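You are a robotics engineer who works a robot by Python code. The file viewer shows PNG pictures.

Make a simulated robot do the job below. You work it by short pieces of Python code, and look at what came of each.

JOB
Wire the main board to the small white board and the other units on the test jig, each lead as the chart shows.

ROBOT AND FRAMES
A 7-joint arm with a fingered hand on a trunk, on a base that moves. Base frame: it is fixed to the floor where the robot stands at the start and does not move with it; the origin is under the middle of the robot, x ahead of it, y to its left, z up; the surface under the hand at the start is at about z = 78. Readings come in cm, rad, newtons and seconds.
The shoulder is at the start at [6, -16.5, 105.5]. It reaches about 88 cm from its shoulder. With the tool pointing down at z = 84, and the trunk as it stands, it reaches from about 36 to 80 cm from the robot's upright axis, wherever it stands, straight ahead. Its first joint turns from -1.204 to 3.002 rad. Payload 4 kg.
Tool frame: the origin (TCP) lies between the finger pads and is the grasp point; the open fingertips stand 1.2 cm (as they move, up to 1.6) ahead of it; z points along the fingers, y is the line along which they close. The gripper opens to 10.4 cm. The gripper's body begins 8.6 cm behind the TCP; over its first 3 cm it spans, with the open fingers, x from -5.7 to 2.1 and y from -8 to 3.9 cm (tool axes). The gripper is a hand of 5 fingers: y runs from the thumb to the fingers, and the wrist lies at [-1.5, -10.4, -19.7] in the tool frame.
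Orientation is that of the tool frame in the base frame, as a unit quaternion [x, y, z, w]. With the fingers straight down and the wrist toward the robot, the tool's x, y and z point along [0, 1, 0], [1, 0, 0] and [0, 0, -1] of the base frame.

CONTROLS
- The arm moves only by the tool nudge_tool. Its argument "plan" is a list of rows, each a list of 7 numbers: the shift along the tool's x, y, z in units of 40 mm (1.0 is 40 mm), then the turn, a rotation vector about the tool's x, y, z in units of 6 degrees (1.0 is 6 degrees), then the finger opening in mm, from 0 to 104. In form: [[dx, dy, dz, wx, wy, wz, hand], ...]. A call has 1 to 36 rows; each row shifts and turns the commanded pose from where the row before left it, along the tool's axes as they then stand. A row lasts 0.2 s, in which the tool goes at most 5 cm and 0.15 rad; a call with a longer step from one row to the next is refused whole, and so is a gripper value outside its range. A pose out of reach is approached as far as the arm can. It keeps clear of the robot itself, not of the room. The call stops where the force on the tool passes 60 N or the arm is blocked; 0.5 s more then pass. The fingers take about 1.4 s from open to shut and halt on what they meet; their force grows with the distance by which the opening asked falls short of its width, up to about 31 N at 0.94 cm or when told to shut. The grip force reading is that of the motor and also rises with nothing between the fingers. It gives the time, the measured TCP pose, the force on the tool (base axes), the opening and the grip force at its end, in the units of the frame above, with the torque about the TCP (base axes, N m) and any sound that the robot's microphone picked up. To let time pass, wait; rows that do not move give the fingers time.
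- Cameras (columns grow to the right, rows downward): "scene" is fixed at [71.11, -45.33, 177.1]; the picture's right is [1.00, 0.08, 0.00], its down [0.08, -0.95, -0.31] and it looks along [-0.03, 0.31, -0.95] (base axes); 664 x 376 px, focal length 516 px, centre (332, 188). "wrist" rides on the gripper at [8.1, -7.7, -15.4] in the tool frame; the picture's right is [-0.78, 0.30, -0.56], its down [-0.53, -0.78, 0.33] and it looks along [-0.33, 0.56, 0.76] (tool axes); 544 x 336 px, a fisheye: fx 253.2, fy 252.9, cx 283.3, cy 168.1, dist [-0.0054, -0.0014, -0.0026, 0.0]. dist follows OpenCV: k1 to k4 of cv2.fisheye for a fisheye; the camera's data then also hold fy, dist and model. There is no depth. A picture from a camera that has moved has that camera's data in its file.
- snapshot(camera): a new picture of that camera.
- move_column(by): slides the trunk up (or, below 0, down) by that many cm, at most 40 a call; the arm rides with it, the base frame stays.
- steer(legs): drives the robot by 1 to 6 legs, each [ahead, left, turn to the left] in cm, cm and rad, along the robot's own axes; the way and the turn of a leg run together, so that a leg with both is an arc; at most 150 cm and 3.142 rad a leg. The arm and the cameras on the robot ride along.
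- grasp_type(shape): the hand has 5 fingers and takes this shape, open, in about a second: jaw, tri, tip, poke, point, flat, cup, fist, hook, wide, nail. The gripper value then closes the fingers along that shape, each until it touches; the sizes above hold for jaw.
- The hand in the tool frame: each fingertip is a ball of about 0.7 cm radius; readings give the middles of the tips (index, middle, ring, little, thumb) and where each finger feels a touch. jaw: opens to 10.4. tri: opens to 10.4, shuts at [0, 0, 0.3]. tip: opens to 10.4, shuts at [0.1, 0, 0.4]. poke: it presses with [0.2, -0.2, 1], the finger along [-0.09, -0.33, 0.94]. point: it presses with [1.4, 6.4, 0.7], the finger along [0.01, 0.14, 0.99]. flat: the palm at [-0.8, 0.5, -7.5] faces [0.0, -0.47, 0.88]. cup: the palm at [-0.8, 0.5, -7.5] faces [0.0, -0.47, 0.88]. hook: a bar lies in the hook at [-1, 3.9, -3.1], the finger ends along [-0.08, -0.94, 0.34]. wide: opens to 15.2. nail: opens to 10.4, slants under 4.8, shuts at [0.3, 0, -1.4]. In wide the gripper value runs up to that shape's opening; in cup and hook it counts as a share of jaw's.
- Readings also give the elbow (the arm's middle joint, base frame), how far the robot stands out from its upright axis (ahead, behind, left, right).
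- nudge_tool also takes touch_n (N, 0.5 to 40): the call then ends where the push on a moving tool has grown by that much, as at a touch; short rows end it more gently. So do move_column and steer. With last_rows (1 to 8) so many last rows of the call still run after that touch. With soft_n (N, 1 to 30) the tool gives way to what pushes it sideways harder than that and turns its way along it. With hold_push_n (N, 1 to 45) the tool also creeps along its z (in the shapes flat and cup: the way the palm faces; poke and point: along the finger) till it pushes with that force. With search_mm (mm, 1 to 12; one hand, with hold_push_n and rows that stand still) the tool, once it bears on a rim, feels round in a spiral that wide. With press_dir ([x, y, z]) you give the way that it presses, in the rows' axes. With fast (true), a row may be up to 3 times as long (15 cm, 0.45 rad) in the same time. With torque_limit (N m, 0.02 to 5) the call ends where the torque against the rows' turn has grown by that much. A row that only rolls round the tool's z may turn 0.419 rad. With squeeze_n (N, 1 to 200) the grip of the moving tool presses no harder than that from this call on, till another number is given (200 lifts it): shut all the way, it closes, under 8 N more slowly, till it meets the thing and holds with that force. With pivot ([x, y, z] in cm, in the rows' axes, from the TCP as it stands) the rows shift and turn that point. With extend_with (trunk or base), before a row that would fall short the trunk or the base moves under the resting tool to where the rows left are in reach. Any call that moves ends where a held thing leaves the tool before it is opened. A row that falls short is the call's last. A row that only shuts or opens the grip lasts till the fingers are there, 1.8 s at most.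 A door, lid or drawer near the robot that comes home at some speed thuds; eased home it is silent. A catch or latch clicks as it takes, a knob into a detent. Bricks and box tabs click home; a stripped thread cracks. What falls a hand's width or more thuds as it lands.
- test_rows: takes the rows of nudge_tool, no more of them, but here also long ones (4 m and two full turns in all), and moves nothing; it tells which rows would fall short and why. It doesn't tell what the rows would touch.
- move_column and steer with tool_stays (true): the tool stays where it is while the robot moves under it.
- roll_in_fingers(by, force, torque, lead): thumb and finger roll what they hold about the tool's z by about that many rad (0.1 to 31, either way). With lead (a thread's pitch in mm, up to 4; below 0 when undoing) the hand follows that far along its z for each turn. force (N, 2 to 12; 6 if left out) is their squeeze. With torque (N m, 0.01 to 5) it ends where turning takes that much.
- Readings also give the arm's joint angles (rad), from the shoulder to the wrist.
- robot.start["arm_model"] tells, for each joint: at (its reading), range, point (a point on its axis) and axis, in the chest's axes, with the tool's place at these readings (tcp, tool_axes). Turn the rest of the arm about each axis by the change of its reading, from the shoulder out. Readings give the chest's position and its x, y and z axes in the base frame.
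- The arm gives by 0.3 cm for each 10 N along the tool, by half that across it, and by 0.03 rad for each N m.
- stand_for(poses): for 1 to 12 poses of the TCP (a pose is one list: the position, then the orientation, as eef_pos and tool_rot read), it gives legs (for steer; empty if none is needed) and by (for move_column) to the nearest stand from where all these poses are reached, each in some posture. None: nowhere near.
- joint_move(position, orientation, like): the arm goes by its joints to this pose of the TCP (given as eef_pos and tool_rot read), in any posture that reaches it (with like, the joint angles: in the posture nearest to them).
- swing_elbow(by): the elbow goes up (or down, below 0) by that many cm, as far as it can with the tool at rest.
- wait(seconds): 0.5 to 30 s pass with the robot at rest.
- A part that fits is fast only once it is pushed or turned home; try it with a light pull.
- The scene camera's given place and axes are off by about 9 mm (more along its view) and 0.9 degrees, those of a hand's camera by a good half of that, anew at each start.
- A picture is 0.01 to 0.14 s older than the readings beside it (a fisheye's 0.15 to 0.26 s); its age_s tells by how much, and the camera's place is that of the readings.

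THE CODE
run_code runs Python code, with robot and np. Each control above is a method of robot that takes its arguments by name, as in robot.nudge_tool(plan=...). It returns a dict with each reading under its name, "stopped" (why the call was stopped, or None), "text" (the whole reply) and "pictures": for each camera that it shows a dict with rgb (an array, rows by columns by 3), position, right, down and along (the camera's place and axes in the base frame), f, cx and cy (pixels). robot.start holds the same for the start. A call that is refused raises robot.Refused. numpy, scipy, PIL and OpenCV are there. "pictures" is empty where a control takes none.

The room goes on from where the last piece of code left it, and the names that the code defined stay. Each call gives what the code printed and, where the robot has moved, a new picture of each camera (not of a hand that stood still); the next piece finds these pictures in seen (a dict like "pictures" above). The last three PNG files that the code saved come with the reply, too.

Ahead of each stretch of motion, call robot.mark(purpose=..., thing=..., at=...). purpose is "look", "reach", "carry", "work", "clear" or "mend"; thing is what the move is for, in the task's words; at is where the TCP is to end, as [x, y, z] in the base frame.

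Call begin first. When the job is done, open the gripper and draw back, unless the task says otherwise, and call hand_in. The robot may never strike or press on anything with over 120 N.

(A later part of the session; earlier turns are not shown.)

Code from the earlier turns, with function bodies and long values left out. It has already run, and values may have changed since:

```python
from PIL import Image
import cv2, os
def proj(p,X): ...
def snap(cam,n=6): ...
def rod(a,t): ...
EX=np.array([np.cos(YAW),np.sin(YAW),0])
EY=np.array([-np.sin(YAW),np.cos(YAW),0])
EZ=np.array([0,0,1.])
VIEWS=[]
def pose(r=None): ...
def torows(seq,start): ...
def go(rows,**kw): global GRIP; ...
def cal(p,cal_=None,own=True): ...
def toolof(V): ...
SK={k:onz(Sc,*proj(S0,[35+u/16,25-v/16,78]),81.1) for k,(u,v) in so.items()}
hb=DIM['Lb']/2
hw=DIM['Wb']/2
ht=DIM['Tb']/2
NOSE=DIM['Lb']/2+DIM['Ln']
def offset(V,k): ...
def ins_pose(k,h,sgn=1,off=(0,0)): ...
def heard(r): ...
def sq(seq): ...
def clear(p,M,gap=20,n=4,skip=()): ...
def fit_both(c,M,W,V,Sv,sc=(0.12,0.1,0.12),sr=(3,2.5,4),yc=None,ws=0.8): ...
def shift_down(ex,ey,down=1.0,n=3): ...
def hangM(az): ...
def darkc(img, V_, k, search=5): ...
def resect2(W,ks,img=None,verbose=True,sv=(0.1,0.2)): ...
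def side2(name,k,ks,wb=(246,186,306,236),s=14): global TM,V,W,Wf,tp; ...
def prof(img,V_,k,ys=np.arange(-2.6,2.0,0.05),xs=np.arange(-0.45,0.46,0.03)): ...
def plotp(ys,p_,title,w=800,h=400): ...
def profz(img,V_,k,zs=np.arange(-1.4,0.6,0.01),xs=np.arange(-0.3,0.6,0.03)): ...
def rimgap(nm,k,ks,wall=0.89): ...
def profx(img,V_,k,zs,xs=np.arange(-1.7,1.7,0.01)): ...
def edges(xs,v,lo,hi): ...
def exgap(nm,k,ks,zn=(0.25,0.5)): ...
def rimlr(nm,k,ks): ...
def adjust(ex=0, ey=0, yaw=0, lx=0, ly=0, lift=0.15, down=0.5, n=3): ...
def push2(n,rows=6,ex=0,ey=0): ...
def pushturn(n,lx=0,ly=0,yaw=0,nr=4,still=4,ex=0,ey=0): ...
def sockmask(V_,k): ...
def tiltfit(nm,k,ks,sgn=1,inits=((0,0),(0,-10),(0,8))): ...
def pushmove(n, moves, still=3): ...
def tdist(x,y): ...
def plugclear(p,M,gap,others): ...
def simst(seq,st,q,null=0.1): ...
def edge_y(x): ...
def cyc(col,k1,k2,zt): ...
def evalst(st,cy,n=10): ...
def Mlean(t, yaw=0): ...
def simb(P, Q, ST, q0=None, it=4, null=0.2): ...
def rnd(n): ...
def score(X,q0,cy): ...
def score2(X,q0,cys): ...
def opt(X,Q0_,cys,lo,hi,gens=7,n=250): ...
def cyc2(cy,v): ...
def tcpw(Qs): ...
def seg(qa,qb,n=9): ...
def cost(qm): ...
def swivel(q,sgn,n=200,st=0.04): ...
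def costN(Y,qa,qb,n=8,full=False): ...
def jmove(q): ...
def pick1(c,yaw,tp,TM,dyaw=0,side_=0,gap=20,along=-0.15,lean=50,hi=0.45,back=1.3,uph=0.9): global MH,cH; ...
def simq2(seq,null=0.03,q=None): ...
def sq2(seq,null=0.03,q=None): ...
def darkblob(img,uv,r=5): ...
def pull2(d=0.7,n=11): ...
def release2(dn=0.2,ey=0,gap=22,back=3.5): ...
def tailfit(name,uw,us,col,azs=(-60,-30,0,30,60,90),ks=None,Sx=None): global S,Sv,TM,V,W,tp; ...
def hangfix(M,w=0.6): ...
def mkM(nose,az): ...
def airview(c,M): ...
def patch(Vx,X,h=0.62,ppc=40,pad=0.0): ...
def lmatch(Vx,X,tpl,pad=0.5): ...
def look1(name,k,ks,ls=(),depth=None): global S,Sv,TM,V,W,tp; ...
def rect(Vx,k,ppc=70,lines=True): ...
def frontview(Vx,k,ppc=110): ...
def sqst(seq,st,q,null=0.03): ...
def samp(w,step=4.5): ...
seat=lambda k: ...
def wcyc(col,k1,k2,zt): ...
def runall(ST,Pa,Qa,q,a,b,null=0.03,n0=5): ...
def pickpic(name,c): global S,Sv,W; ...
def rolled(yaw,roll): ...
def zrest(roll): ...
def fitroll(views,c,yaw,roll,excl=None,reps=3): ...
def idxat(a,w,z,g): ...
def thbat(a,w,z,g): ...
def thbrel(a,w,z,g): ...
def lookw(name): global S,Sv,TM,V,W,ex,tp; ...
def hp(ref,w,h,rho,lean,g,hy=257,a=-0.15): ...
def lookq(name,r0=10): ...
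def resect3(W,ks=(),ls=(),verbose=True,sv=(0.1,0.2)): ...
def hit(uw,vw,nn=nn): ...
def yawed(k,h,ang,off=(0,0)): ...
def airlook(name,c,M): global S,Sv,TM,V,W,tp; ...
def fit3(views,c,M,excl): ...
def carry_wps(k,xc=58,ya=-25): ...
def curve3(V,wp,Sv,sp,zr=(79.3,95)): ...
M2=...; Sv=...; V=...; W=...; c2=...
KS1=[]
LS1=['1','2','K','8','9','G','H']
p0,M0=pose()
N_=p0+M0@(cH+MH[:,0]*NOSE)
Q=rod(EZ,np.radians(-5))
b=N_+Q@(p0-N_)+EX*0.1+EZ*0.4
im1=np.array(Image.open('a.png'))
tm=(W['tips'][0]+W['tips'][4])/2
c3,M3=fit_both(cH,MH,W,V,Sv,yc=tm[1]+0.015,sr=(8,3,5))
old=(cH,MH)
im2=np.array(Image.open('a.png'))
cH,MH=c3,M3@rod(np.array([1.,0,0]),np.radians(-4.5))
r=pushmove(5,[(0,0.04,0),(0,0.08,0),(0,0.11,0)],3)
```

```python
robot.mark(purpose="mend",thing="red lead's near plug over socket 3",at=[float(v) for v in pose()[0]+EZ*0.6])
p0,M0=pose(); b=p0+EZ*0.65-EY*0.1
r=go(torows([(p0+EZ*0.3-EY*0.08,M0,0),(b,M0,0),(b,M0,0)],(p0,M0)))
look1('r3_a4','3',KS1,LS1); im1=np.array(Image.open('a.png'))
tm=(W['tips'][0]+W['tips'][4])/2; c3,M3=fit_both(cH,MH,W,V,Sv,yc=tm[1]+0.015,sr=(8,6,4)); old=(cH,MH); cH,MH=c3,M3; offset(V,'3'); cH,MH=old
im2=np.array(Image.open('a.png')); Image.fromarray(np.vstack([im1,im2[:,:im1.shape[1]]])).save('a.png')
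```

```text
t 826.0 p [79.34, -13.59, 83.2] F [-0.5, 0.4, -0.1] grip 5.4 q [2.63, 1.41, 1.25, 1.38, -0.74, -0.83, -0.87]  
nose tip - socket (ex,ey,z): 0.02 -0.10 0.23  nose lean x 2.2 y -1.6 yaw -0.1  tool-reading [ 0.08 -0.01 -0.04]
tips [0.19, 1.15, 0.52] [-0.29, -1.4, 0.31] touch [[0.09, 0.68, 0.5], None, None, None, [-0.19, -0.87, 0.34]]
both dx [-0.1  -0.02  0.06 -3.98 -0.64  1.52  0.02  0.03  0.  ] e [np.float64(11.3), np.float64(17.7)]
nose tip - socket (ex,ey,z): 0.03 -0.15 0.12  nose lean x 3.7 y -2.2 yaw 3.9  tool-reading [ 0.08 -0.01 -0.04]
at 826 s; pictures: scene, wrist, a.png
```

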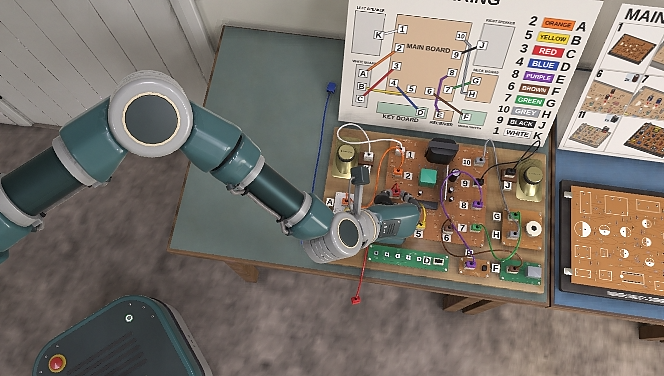

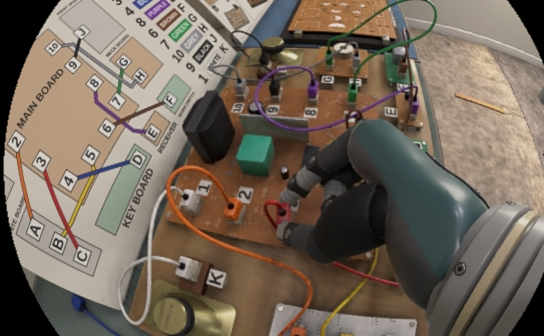

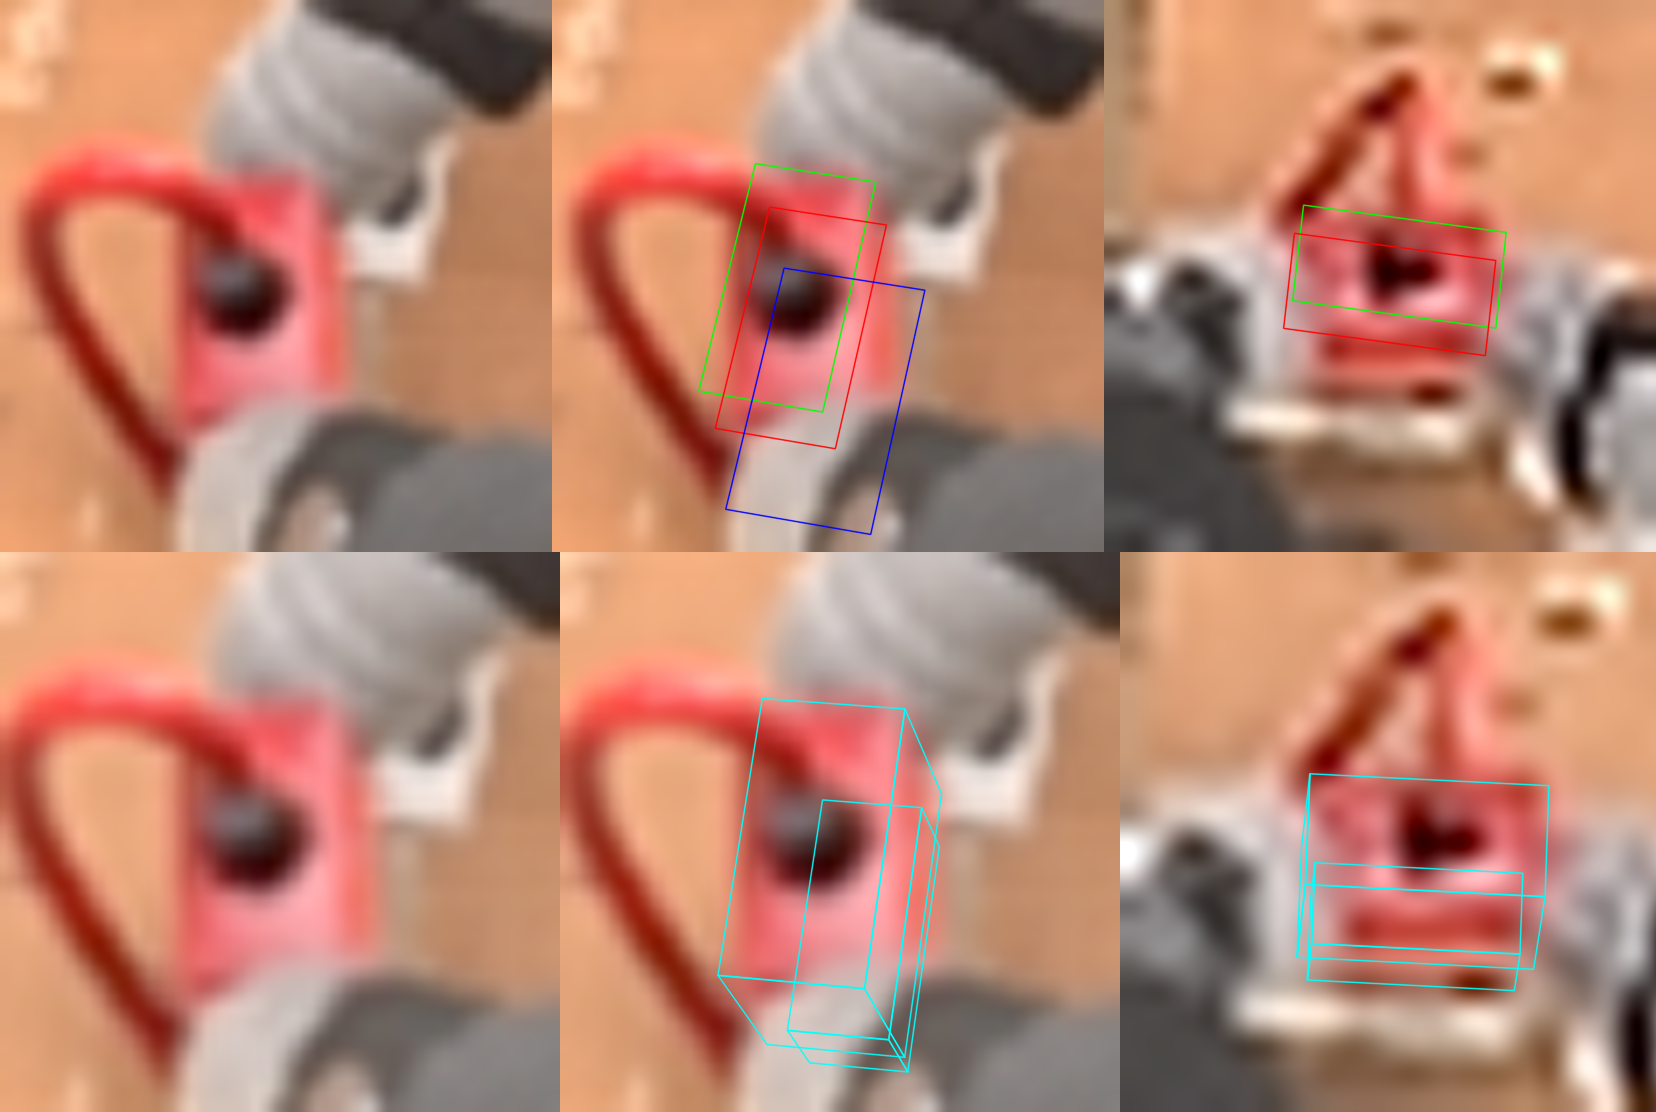

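```python
def topview(Vx,X,ppc=130,h=1.6,mode=1):
    xs=np.arange(-h,h,1/ppc); ys=np.arange(h,-h,-1/ppc); uv=proj(Vx,X+xs[None,:,None]*EX+ys[:,None,None]*EY).astype(np.float32)
    o=cv2.remap(Vx['rgb'].astype(np.float32),uv[...,0],uv[...,1],cv2.INTER_CUBIC)
    if mode==1:
        g=o[...,1]; lo,hi=np.percentile(g,[2,90]); g=np.clip((g-lo)/(hi-lo),0,1); o=np.repeat((255*g)[...,None],3,2).astype(np.uint8)
    elif mode==2:
        g=(o[...,1]-o[...,2])/(o[...,0]+20); g=np.clip((g+0.05)/0.25,0,1); o=np.repeat((255*g)[...,None],3,2).astype(np.uint8)
    else: o=(255*np.clip(o/np.percentile(o,99.5),0,1)**0.8).astype(np.uint8)
    o=np.ascontiguousarray(o); c_=int(h*ppc); cv2.rectangle(o,(int(c_-hw*ppc),int(c_-ht*ppc)),(int(c_+hw*ppc),int(c_+ht*ppc)),(0,255,0),1); return o
print(hw,ht,hb,NOSE)
X=SK['3']+EZ*(0.15+NOSE+hb); rowsI=[]
for Vx in (V,Sv): rowsI.append(np.hstack([topview(Vx,X,mode=m) for m in (0,1,2)]))
Image.fromarray(np.vstack(rowsI)).save('a.png')
```

```text
0.8 0.4 0.695 1.4049999999999998
at 826 s; pictures: a.png
```

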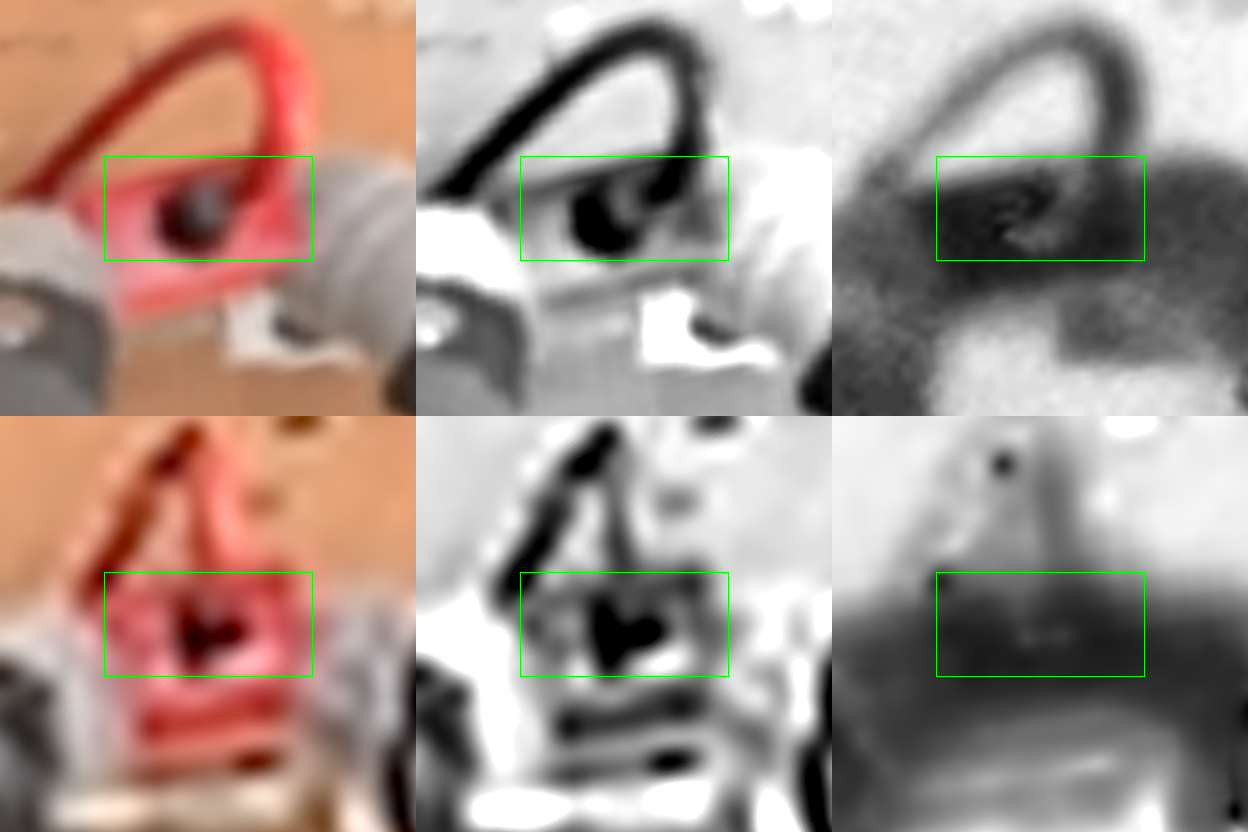

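```python
out=[]
for nm,z in (('r3_hover',0.88),('r3_low',-0.1),('r3_p1',-0.13),('r3_a2',0.48),('r3_a3',-0.05),('r3_a4',0.15)):
    Wx=[w for w in VIEWS if w['name']==nm][-1]; Vx=resect3(Wx,[],LS1,verbose=False); Vx['rgb']=Wx['rgb']; X=SK['3']+EZ*(z+NOSE+hb)
    out.append(np.vstack([topview(Vx,X,ppc=110,h=1.5,mode=m) for m in (0,1)])); print(nm,Wx['tips'][0],Wx['tips'][4])
Image.fromarray(np.hstack(out)).save('a.png')
```

```text
r3_hover [0.12 1.23 0.57] [-0.01 -1.35  0.3 ]
r3_low [0.16 1.04 0.42] [-0.01 -1.35  0.3 ]
r3_p1 [0.24 1.19 0.49] [ 0.2  -1.29  0.28]
r3_a2 [0.1  1.12 0.51] [-0.03 -1.57  0.33]
r3_a3 [0.56 0.99 0.49] [-0.18 -1.33  0.25]
r3_a4 [0.19 1.15 0.52] [-0.29 -1.4   0.31]
at 826 s; pictures: a.png
```

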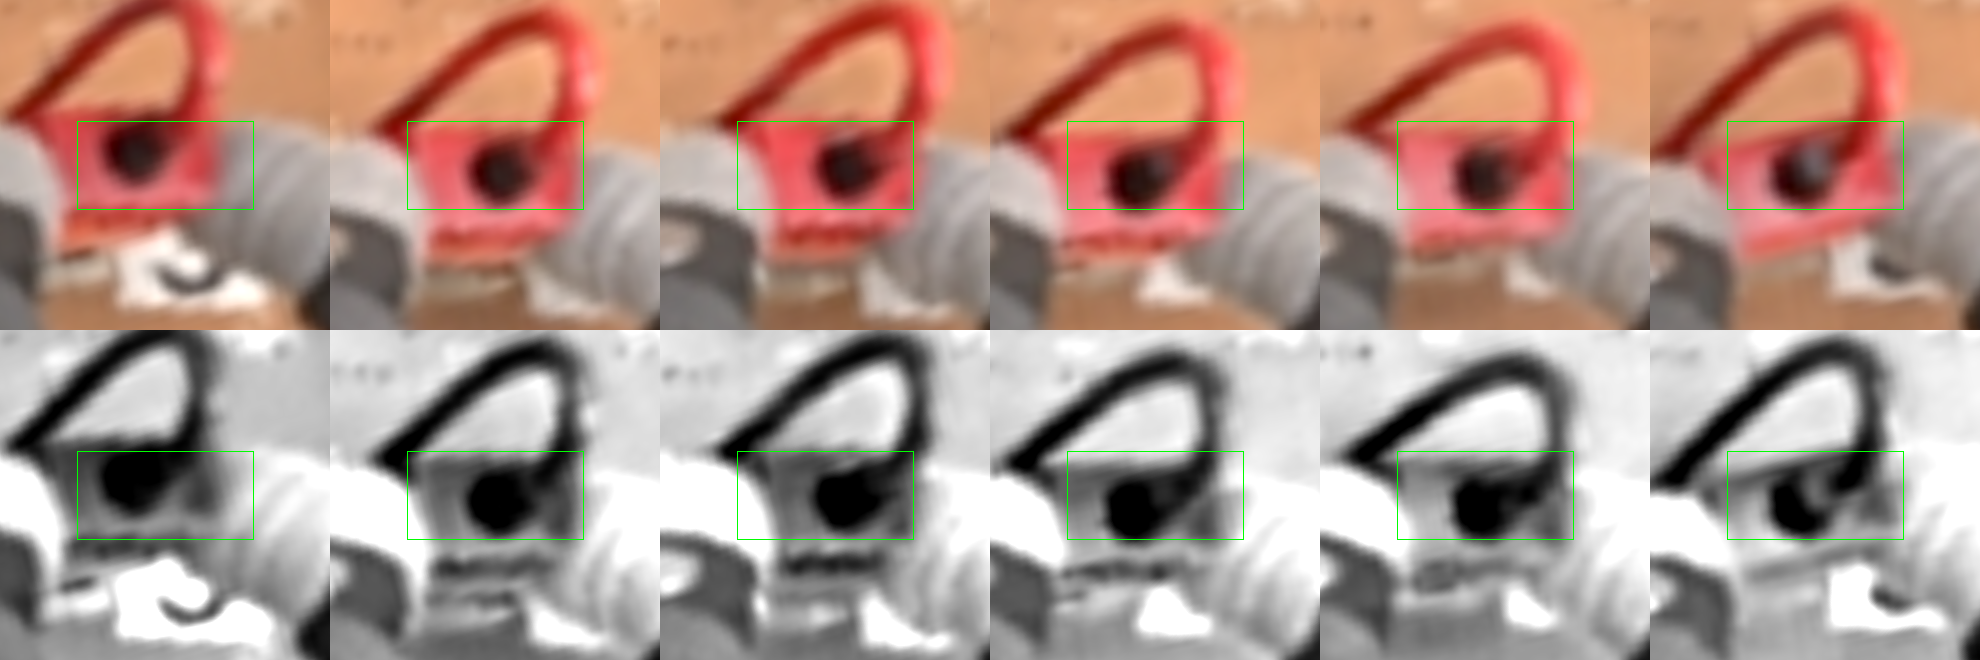

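```python
S=snap('scene',16); Sv=cal(S); out=[]
def rimview(Vx,X,ppc=130,h=1.6):
    xs=np.arange(-h,h,1/ppc); ys=np.arange(h,-h,-1/ppc); uv=proj(Vx,X+xs[None,:,None]*EX+ys[:,None,None]*EY).astype(np.float32)
    o=cv2.remap(Vx['rgb'].astype(np.float32),uv[...,0],uv[...,1],cv2.INTER_CUBIC); o=np.ascontiguousarray((255*np.clip(o/255,0,1)**0.8).astype(np.uint8)); c_=int(h*ppc); o2=o.copy()
    cv2.rectangle(o2,(int(c_-0.705*ppc),int(c_-0.295*ppc)),(int(c_+0.705*ppc),int(c_+0.295*ppc)),(0,255,0),1); return np.vstack([o,o2])
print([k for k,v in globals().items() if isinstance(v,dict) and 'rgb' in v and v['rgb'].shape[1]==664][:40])
out=[rimview(Sv,SK['3']),rimview(Sv,SK['D']),rimview(Sv,SK['C']),rimview(V,SK['3'])]
Image.fromarray(np.hstack(out)).save('a.png')
```

```text
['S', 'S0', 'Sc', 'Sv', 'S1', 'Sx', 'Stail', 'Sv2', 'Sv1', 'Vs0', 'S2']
at 826 s; pictures: a.png
```

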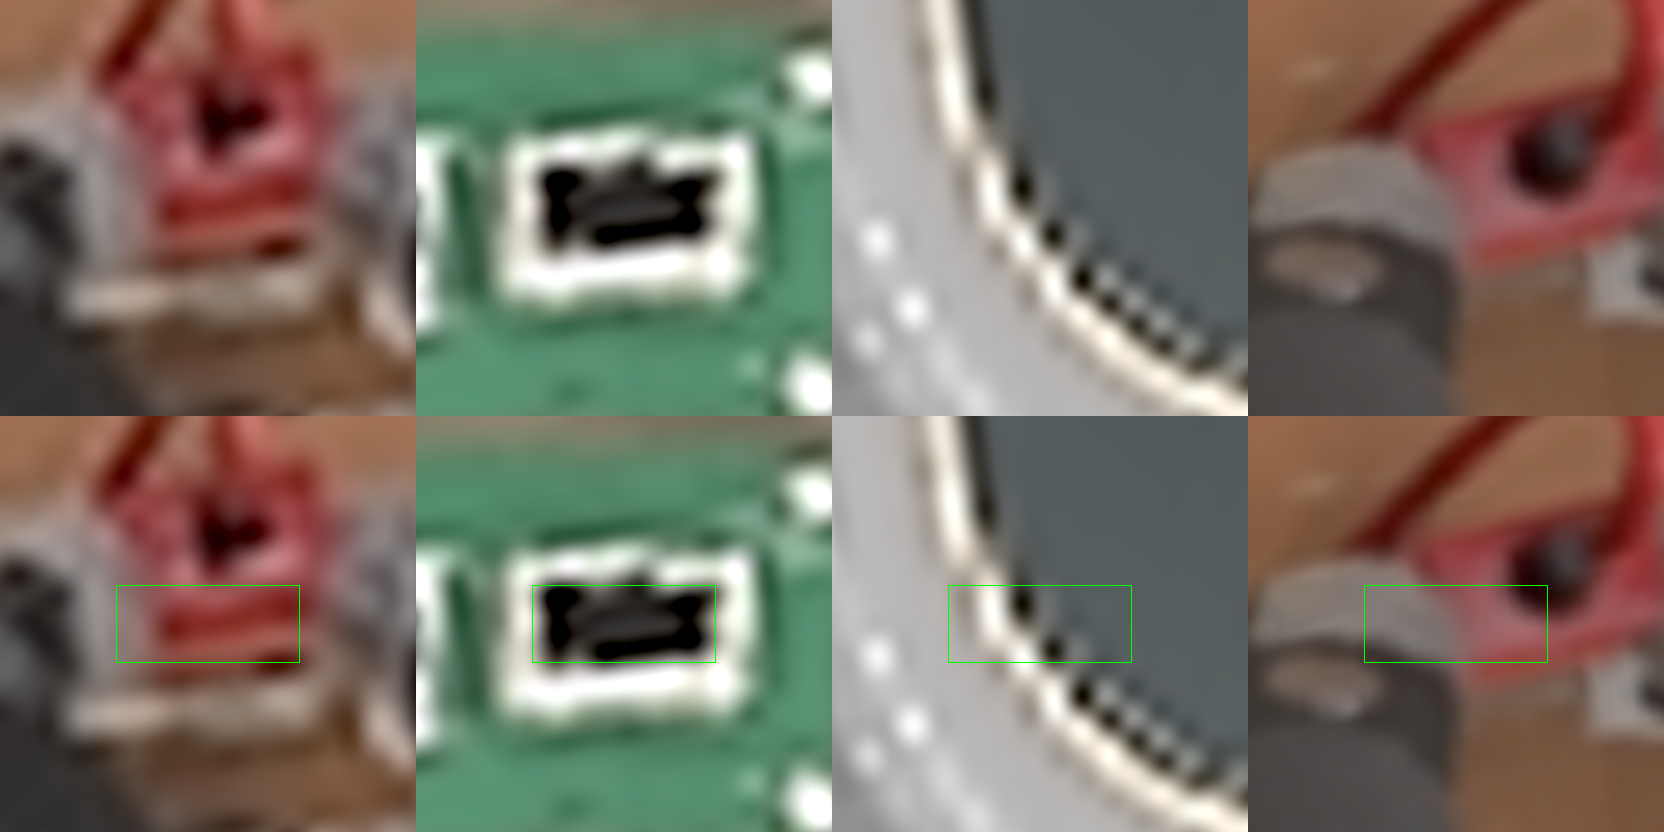

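```python
tp,TM=toolof(V); Mp=rod(EZ,np.radians(13))@rod(EX,np.radians(3))@rod(EY,-np.radians(4.5))@np.stack([-EZ,EX,-EY],1)
top=SK['3']+EZ*(0.15+NOSE+hb)-EX*0.13-EY*0.11; cw=top+Mp[:,0]*hb; cH=TM.T@(cw-tp); MH=TM.T@Mp; offset(V,'3')
p,M=ins_pose('3',-0.9,1); print(clear(p,M,16,4,skip=('S3',)))
r=adjust(ex=-0.06,ey=-0.02,yaw=-12,lx=-2,ly=0,lift=0.15,down=0.75,n=2.2); look1('r3_a5','3',KS1,LS1); im1=np.array(Image.open('a.png'))
def both(k,z):
    X=SK[k]+EZ*(z+NOSE+hb); V['rgb']=W['rgb']; return np.hstack([topview(V,X,mode=0),topview(Sv,X,mode=0),rimview(Sv,SK[k])[:416],rimview(Sv,SK[k])[416:]])
im2=both('3',offset(V,'3')[0][2]*0+(lambda c_:c_[2]-81.1)(tp+TM@(cH+MH[:,0]*NOSE))); Image.fromarray(np.vstack([im1,im2[:,:im1.shape[1]]])).save('a.png')
```

```text
nose tip - socket (ex,ey,z): 0.01 0.03 0.16  nose lean x 3.7 y 3.9 yaw 12.6  tool-reading [ 0.08 -0.01 -0.04]
[(1.07, 'S4', 'rngK'), (1.17, 'main', 'idx'), (1.56, 'ic', 'idxtip'), (1.88, 'P5', 'midK')]
t 828.5 p [79.24, -13.58, 82.95] F [0.3, -0.2, 0.4] grip 7.3 q [2.6, 1.34, 1.35, 1.45, -0.68, -0.63, -0.81]  STOP stopped in row 9: the force on the tool changed by as much a
nose moved ex -0.04 ey 0.03 z -0.25
nose tip - socket (ex,ey,z): -0.01 0.07 -0.01  nose lean x 2.6 y 3.5 yaw 0.9  tool-reading [ 0.11 -0.    0.04]
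tips [0.08, 1.09, 0.51] [-0.11, -1.53, 0.29] touch [[-0.04, 0.69, 0.46], None, None, None, [-0.04, -0.89, 0.25]]
nose tip - socket (ex,ey,z): -0.01 0.07 -0.01  nose lean x 2.6 y 3.5 yaw 0.9  tool-reading [ 0.11 -0.    0.04]
at 828 s; pictures: scene, wrist, a.png
```

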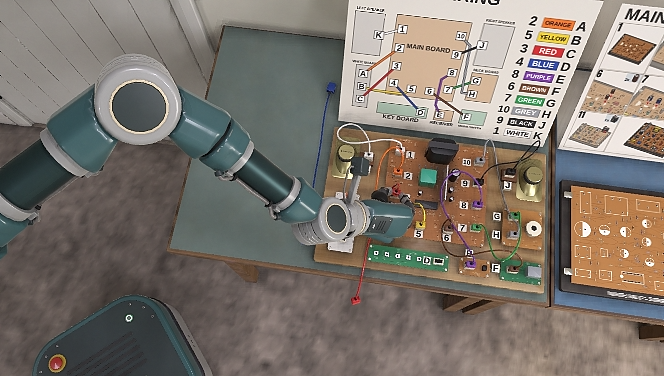

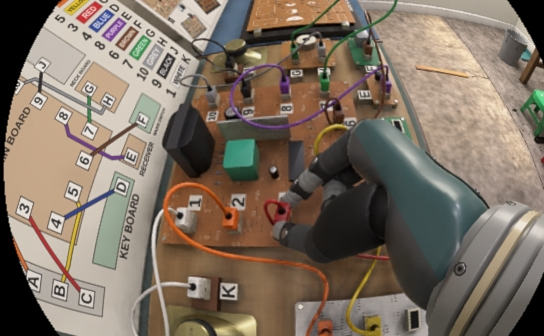

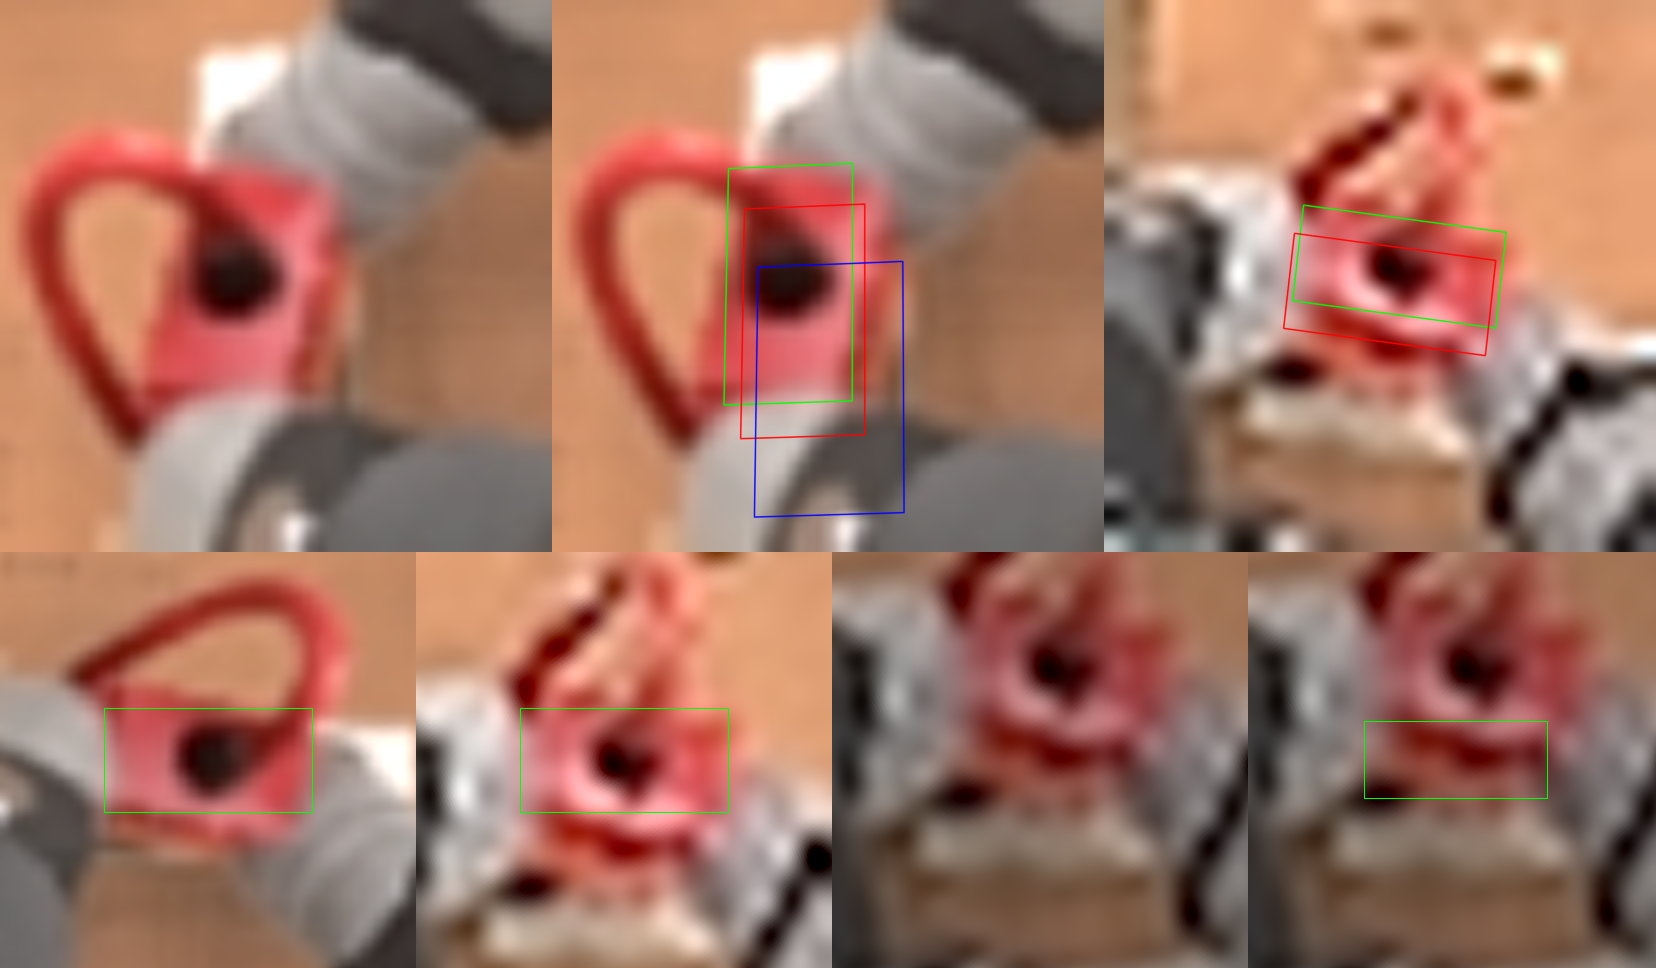

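```python
tm=(W['tips'][0]+W['tips'][4])/2; cH,MH=fit_both(c2,M2@rod(np.array([1.,0,0]),np.radians(-3.5)),W,V,Sv,yc=tm[1]+0.05,sr=(3,2.5,3)); tp,TM=offset(V,'3'); print(cH,c2)
for nm in ('r3_low','r3_p1','r3_a1','r3_a2','r3_a3','r3_a4'):
    Wx=[w for w in VIEWS if w['name']==nm][-1]; Vx=resect3(Wx,[],LS1,verbose=False); print(nm,end=' '); offset(Vx,'3')
```

```text
both dx [-0.   -0.08 -0.04  1.68  2.22  2.07  0.    0.01 -0.  ] e [np.float64(10.3), np.float64(17.8)]
nose tip - socket (ex,ey,z): 0.04 -0.02 0.03  nose lean x 0.8 y -1.0 yaw -14.7  tool-reading [ 0.11 -0.    0.04]
[ 0.09 -0.13  0.7 ] [ 0.09 -0.05  0.74]
r3_low nose tip - socket (ex,ey,z): -0.00 -0.01 -0.09  nose lean x 2.0 y 2.1 yaw 1.8  tool-reading [ 0.19 -0.06 -0.11]
r3_p1 nose tip - socket (ex,ey,z): 0.04 -0.03 -0.19  nose lean x 2.0 y 2.2 yaw 1.8  tool-reading [ 0.23 -0.08 -0.21]
r3_a1 nose tip - socket (ex,ey,z): -0.09 -0.12 -0.10  nose lean x 5.4 y -0.3 yaw 2.2  tool-reading [-0.01 -0.09 -0.09]
r3_a2 nose tip - socket (ex,ey,z): 0.06 -0.13 0.45  nose lean x 5.4 y -1.0 yaw -3.0  tool-reading [ 0.09 -0.09  0.46]
r3_a3 nose tip - socket (ex,ey,z): 0.12 -0.08 -0.09  nose lean x 3.0 y -0.7 yaw -3.0  tool-reading [ 0.23 -0.06 -0.09]
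r3_a4 nose tip - socket (ex,ey,z): 0.07 -0.04 0.20  nose lean x 2.9 y -0.8 yaw -3.0  tool-reading [ 0.18 -0.02  0.21]
at 828 s; pictures: a.png
```

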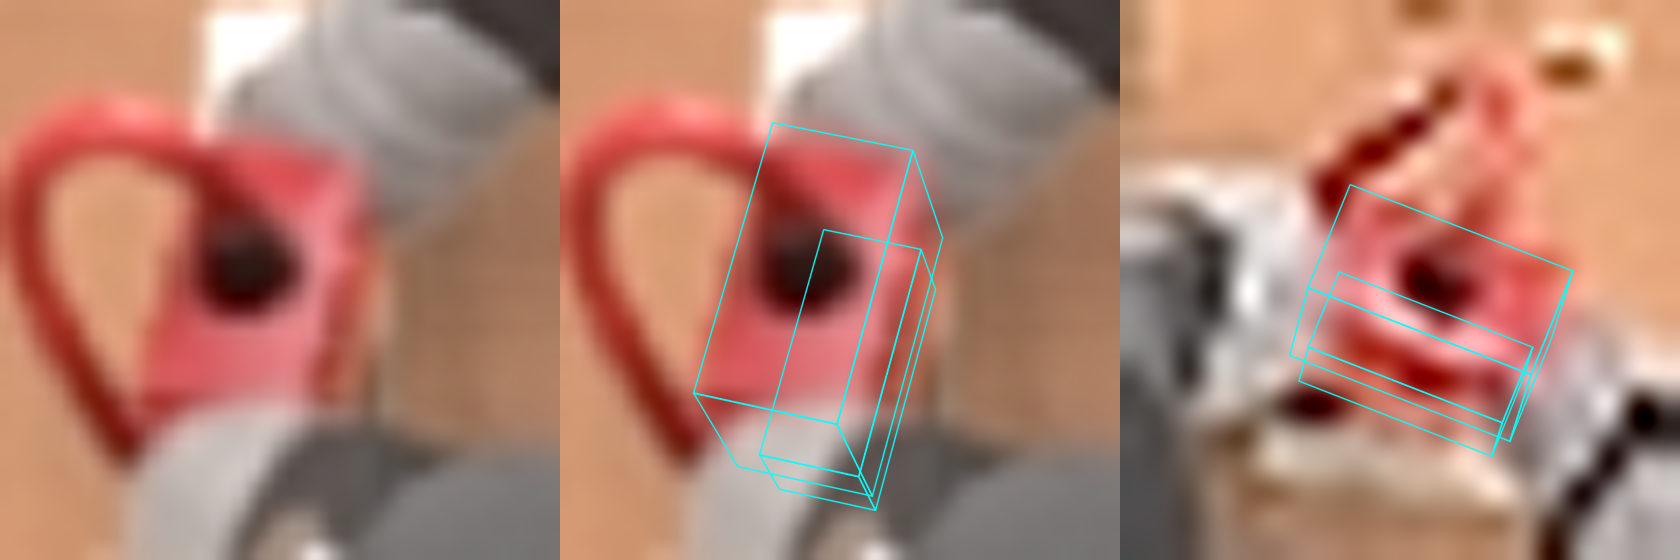

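```python
MH=MH@rod(np.array([1.,0,0]),np.radians(-2))
r=adjust(ex=-0.05,ey=0.0,yaw=12,lx=-0.5,ly=1.5,lift=0.15,down=0.7,n=2.5)
def look2(name,k):
    look1(name,k,KS1,LS1); im1=np.array(Image.open('a.png')); z=(tp+TM@(cH+MH[:,0]*NOSE))[2]-81.1; im2=both(k,z); Image.fromarray(np.vstack([im1,im2[:,:im1.shape[1]]])).save('a.png')
look2('r3_a6','3')
```

```text
t 830.7 p [79.36, -13.58, 82.86] F [0.5, -0.5, 0.1] grip 10.3 q [2.58, 1.43, 1.27, 1.36, -0.79, -0.86, -0.76]  STOP stopped in row 9: the force on the tool changed by as much a
nose moved ex -0.02 ey 0.03 z -0.08
nose tip - socket (ex,ey,z): -0.05 -0.00 -0.10  nose lean x 0.1 y 0.4 yaw -1.0  tool-reading [ 0.04 -0.02 -0.02]
tips [0.08, 1.09, 0.51] [-0.14, -1.35, 0.28] touch [[0.05, 0.66, 0.52], None, None, None, [0.08, -0.93, 0.36]]
at 831 s; pictures: scene, wrist, a.png
```

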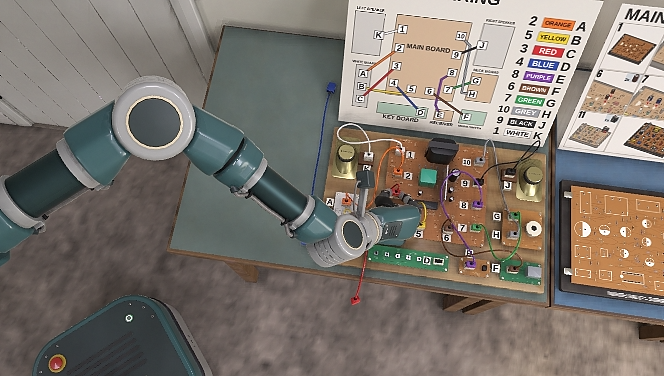

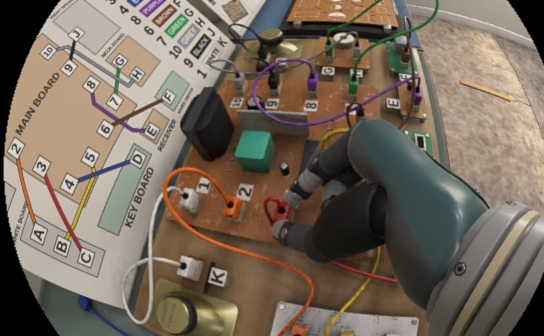

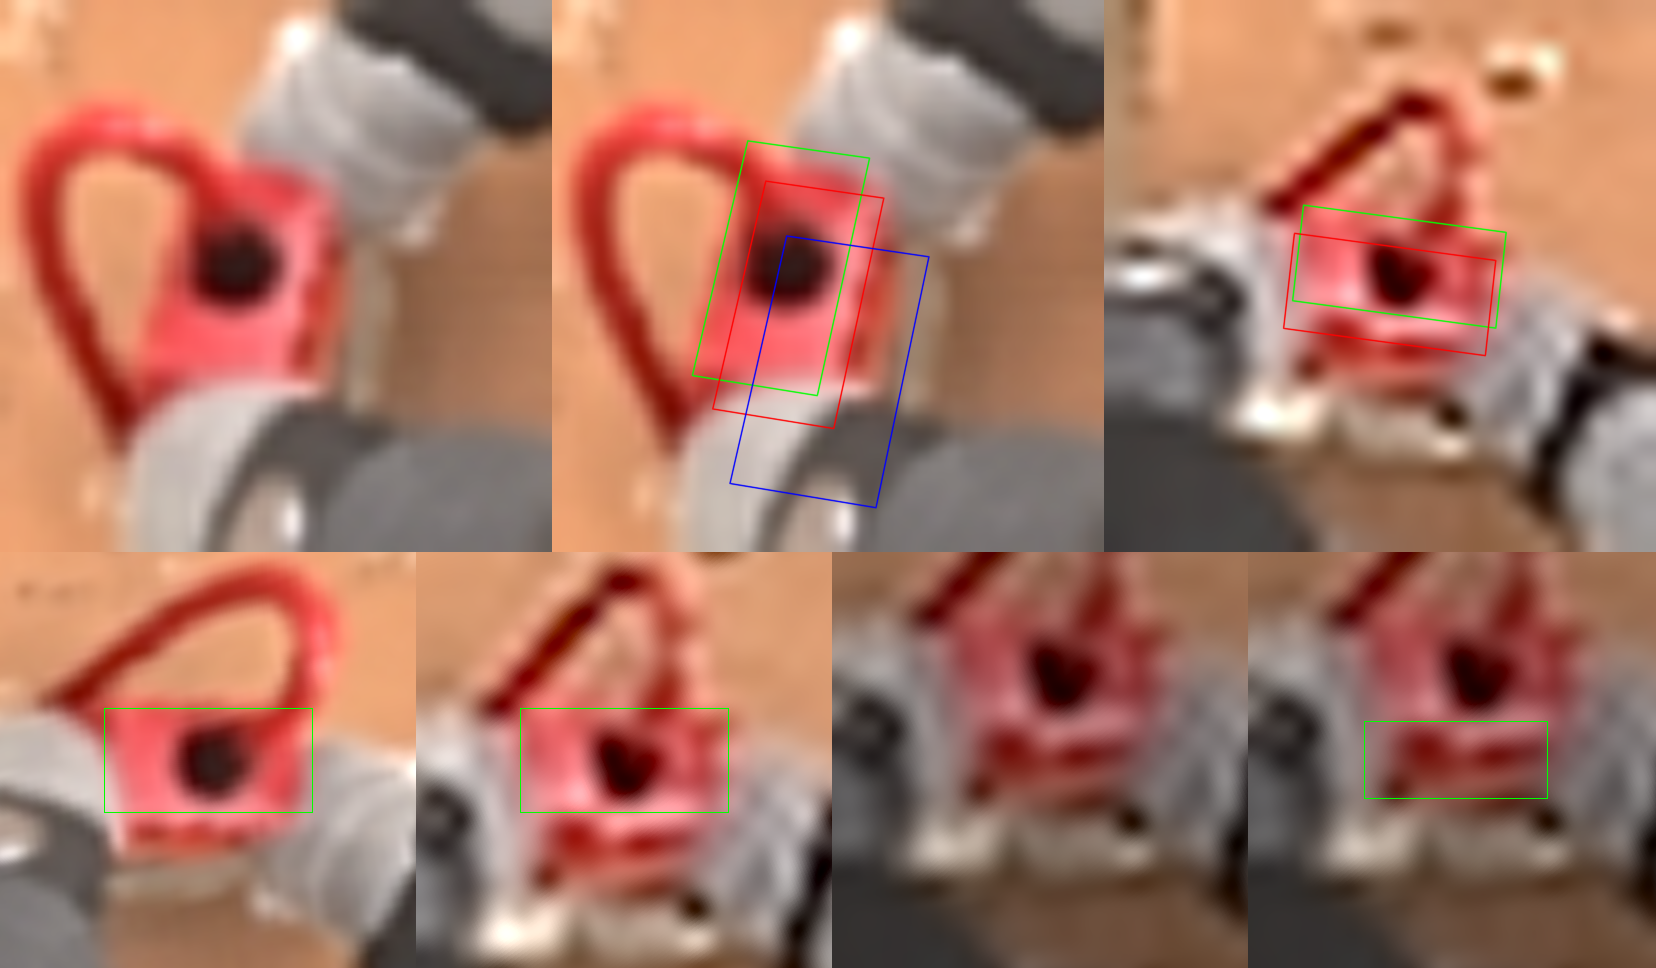

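```python
robot.mark(purpose="work",thing="red lead's near plug home in socket 3",at=[float(v) for v in pose()[0]-EZ*0.8])
zr=pose()[0][2]+0.10
r=pushmove(5,[(0,0,0),(0,-0.02,0)],3); print(heard(r)); look2('r3_p3','3')
```

```text
t 832.1 p [79.4, -13.79, 82.61] F [1.2, -0.9, 4.0] grip 13.3 q [2.58, 1.44, 1.27, 1.35, -0.78, -0.86, -0.77]  
push 5: depth -0.35 moved ex 0.05 ey -0.21 dz -0.25
[]
nose tip - socket (ex,ey,z): -0.04 -0.20 -0.33  nose lean x 0.1 y 0.6 yaw -1.1  tool-reading [-0. -0. -0.]
tips [0.08, 1.09, 0.51] [0.05, -1.38, 0.29] touch [[0.11, 0.66, 0.53], None, None, None, [0.03, -0.96, 0.41]]
at 832 s; pictures: scene, wrist, a.png
```

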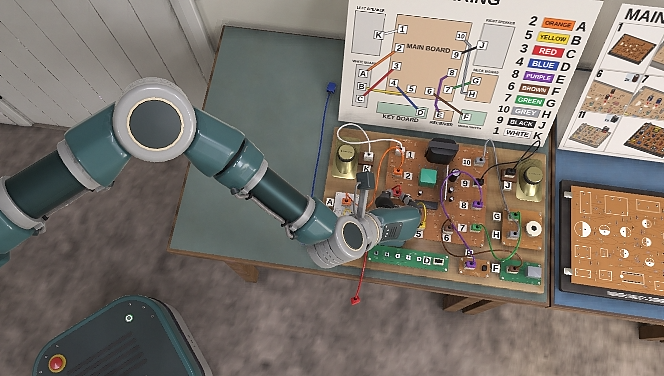

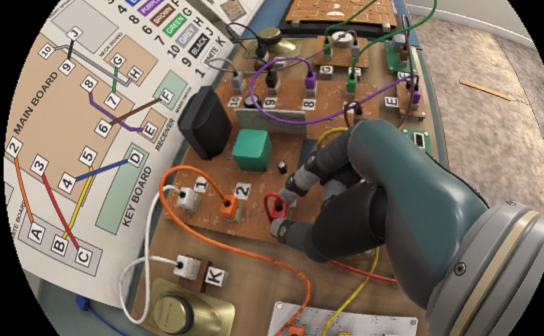

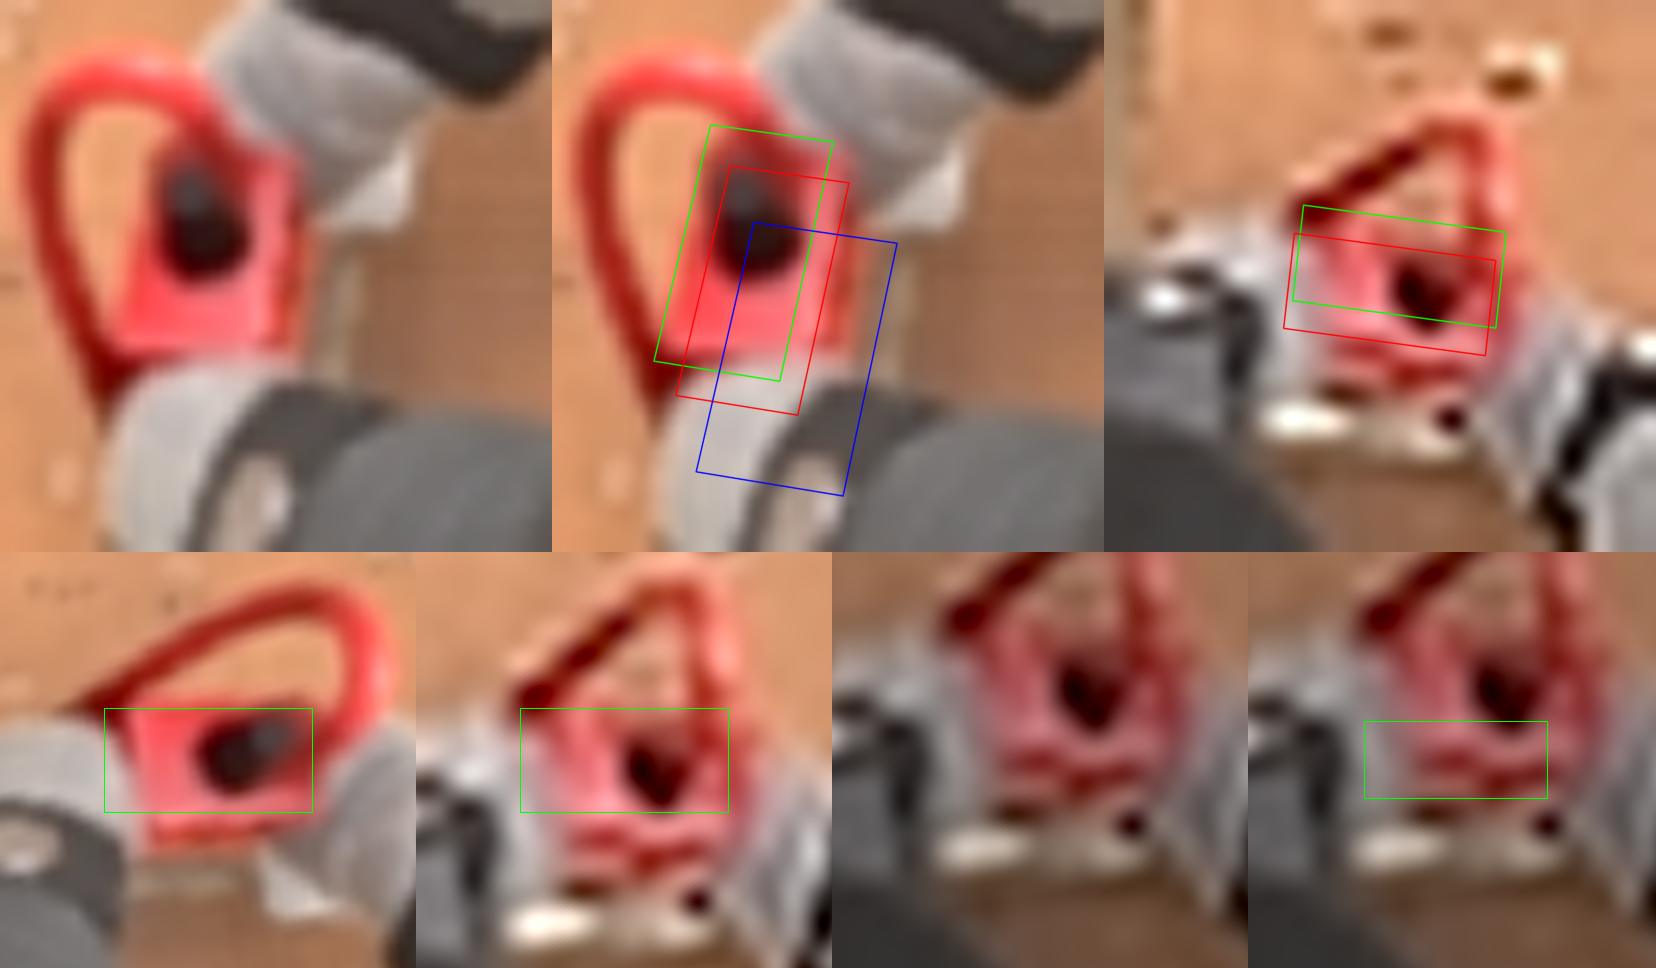

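```python
r=pushmove(6,[(-0.06,0.0,0),(-0.12,0.01,0),(-0.18,0.02,0)],3); print(heard(r)); look2('r3_p4','3')
```

```text
t 833.5 p [79.36, -13.77, 82.6] F [4.1, -1.9, 4.5] grip 13.4 q [2.58, 1.44, 1.27, 1.35, -0.78, -0.86, -0.77]  
push 6: depth -0.36 moved ex -0.04 ey 0.02 dz -0.01
[]
nose tip - socket (ex,ey,z): 0.01 -0.10 -0.30  nose lean x 0.4 y 0.7 yaw -1.2  tool-reading [0.08 0.06 0.04]
tips [0.12, 1.28, 0.56] [0.05, -1.38, 0.29] touch [[0.15, 0.83, 0.52], None, None, None, [-0.04, -0.72, 0.41]]
at 834 s; pictures: scene, wrist, a.png
```

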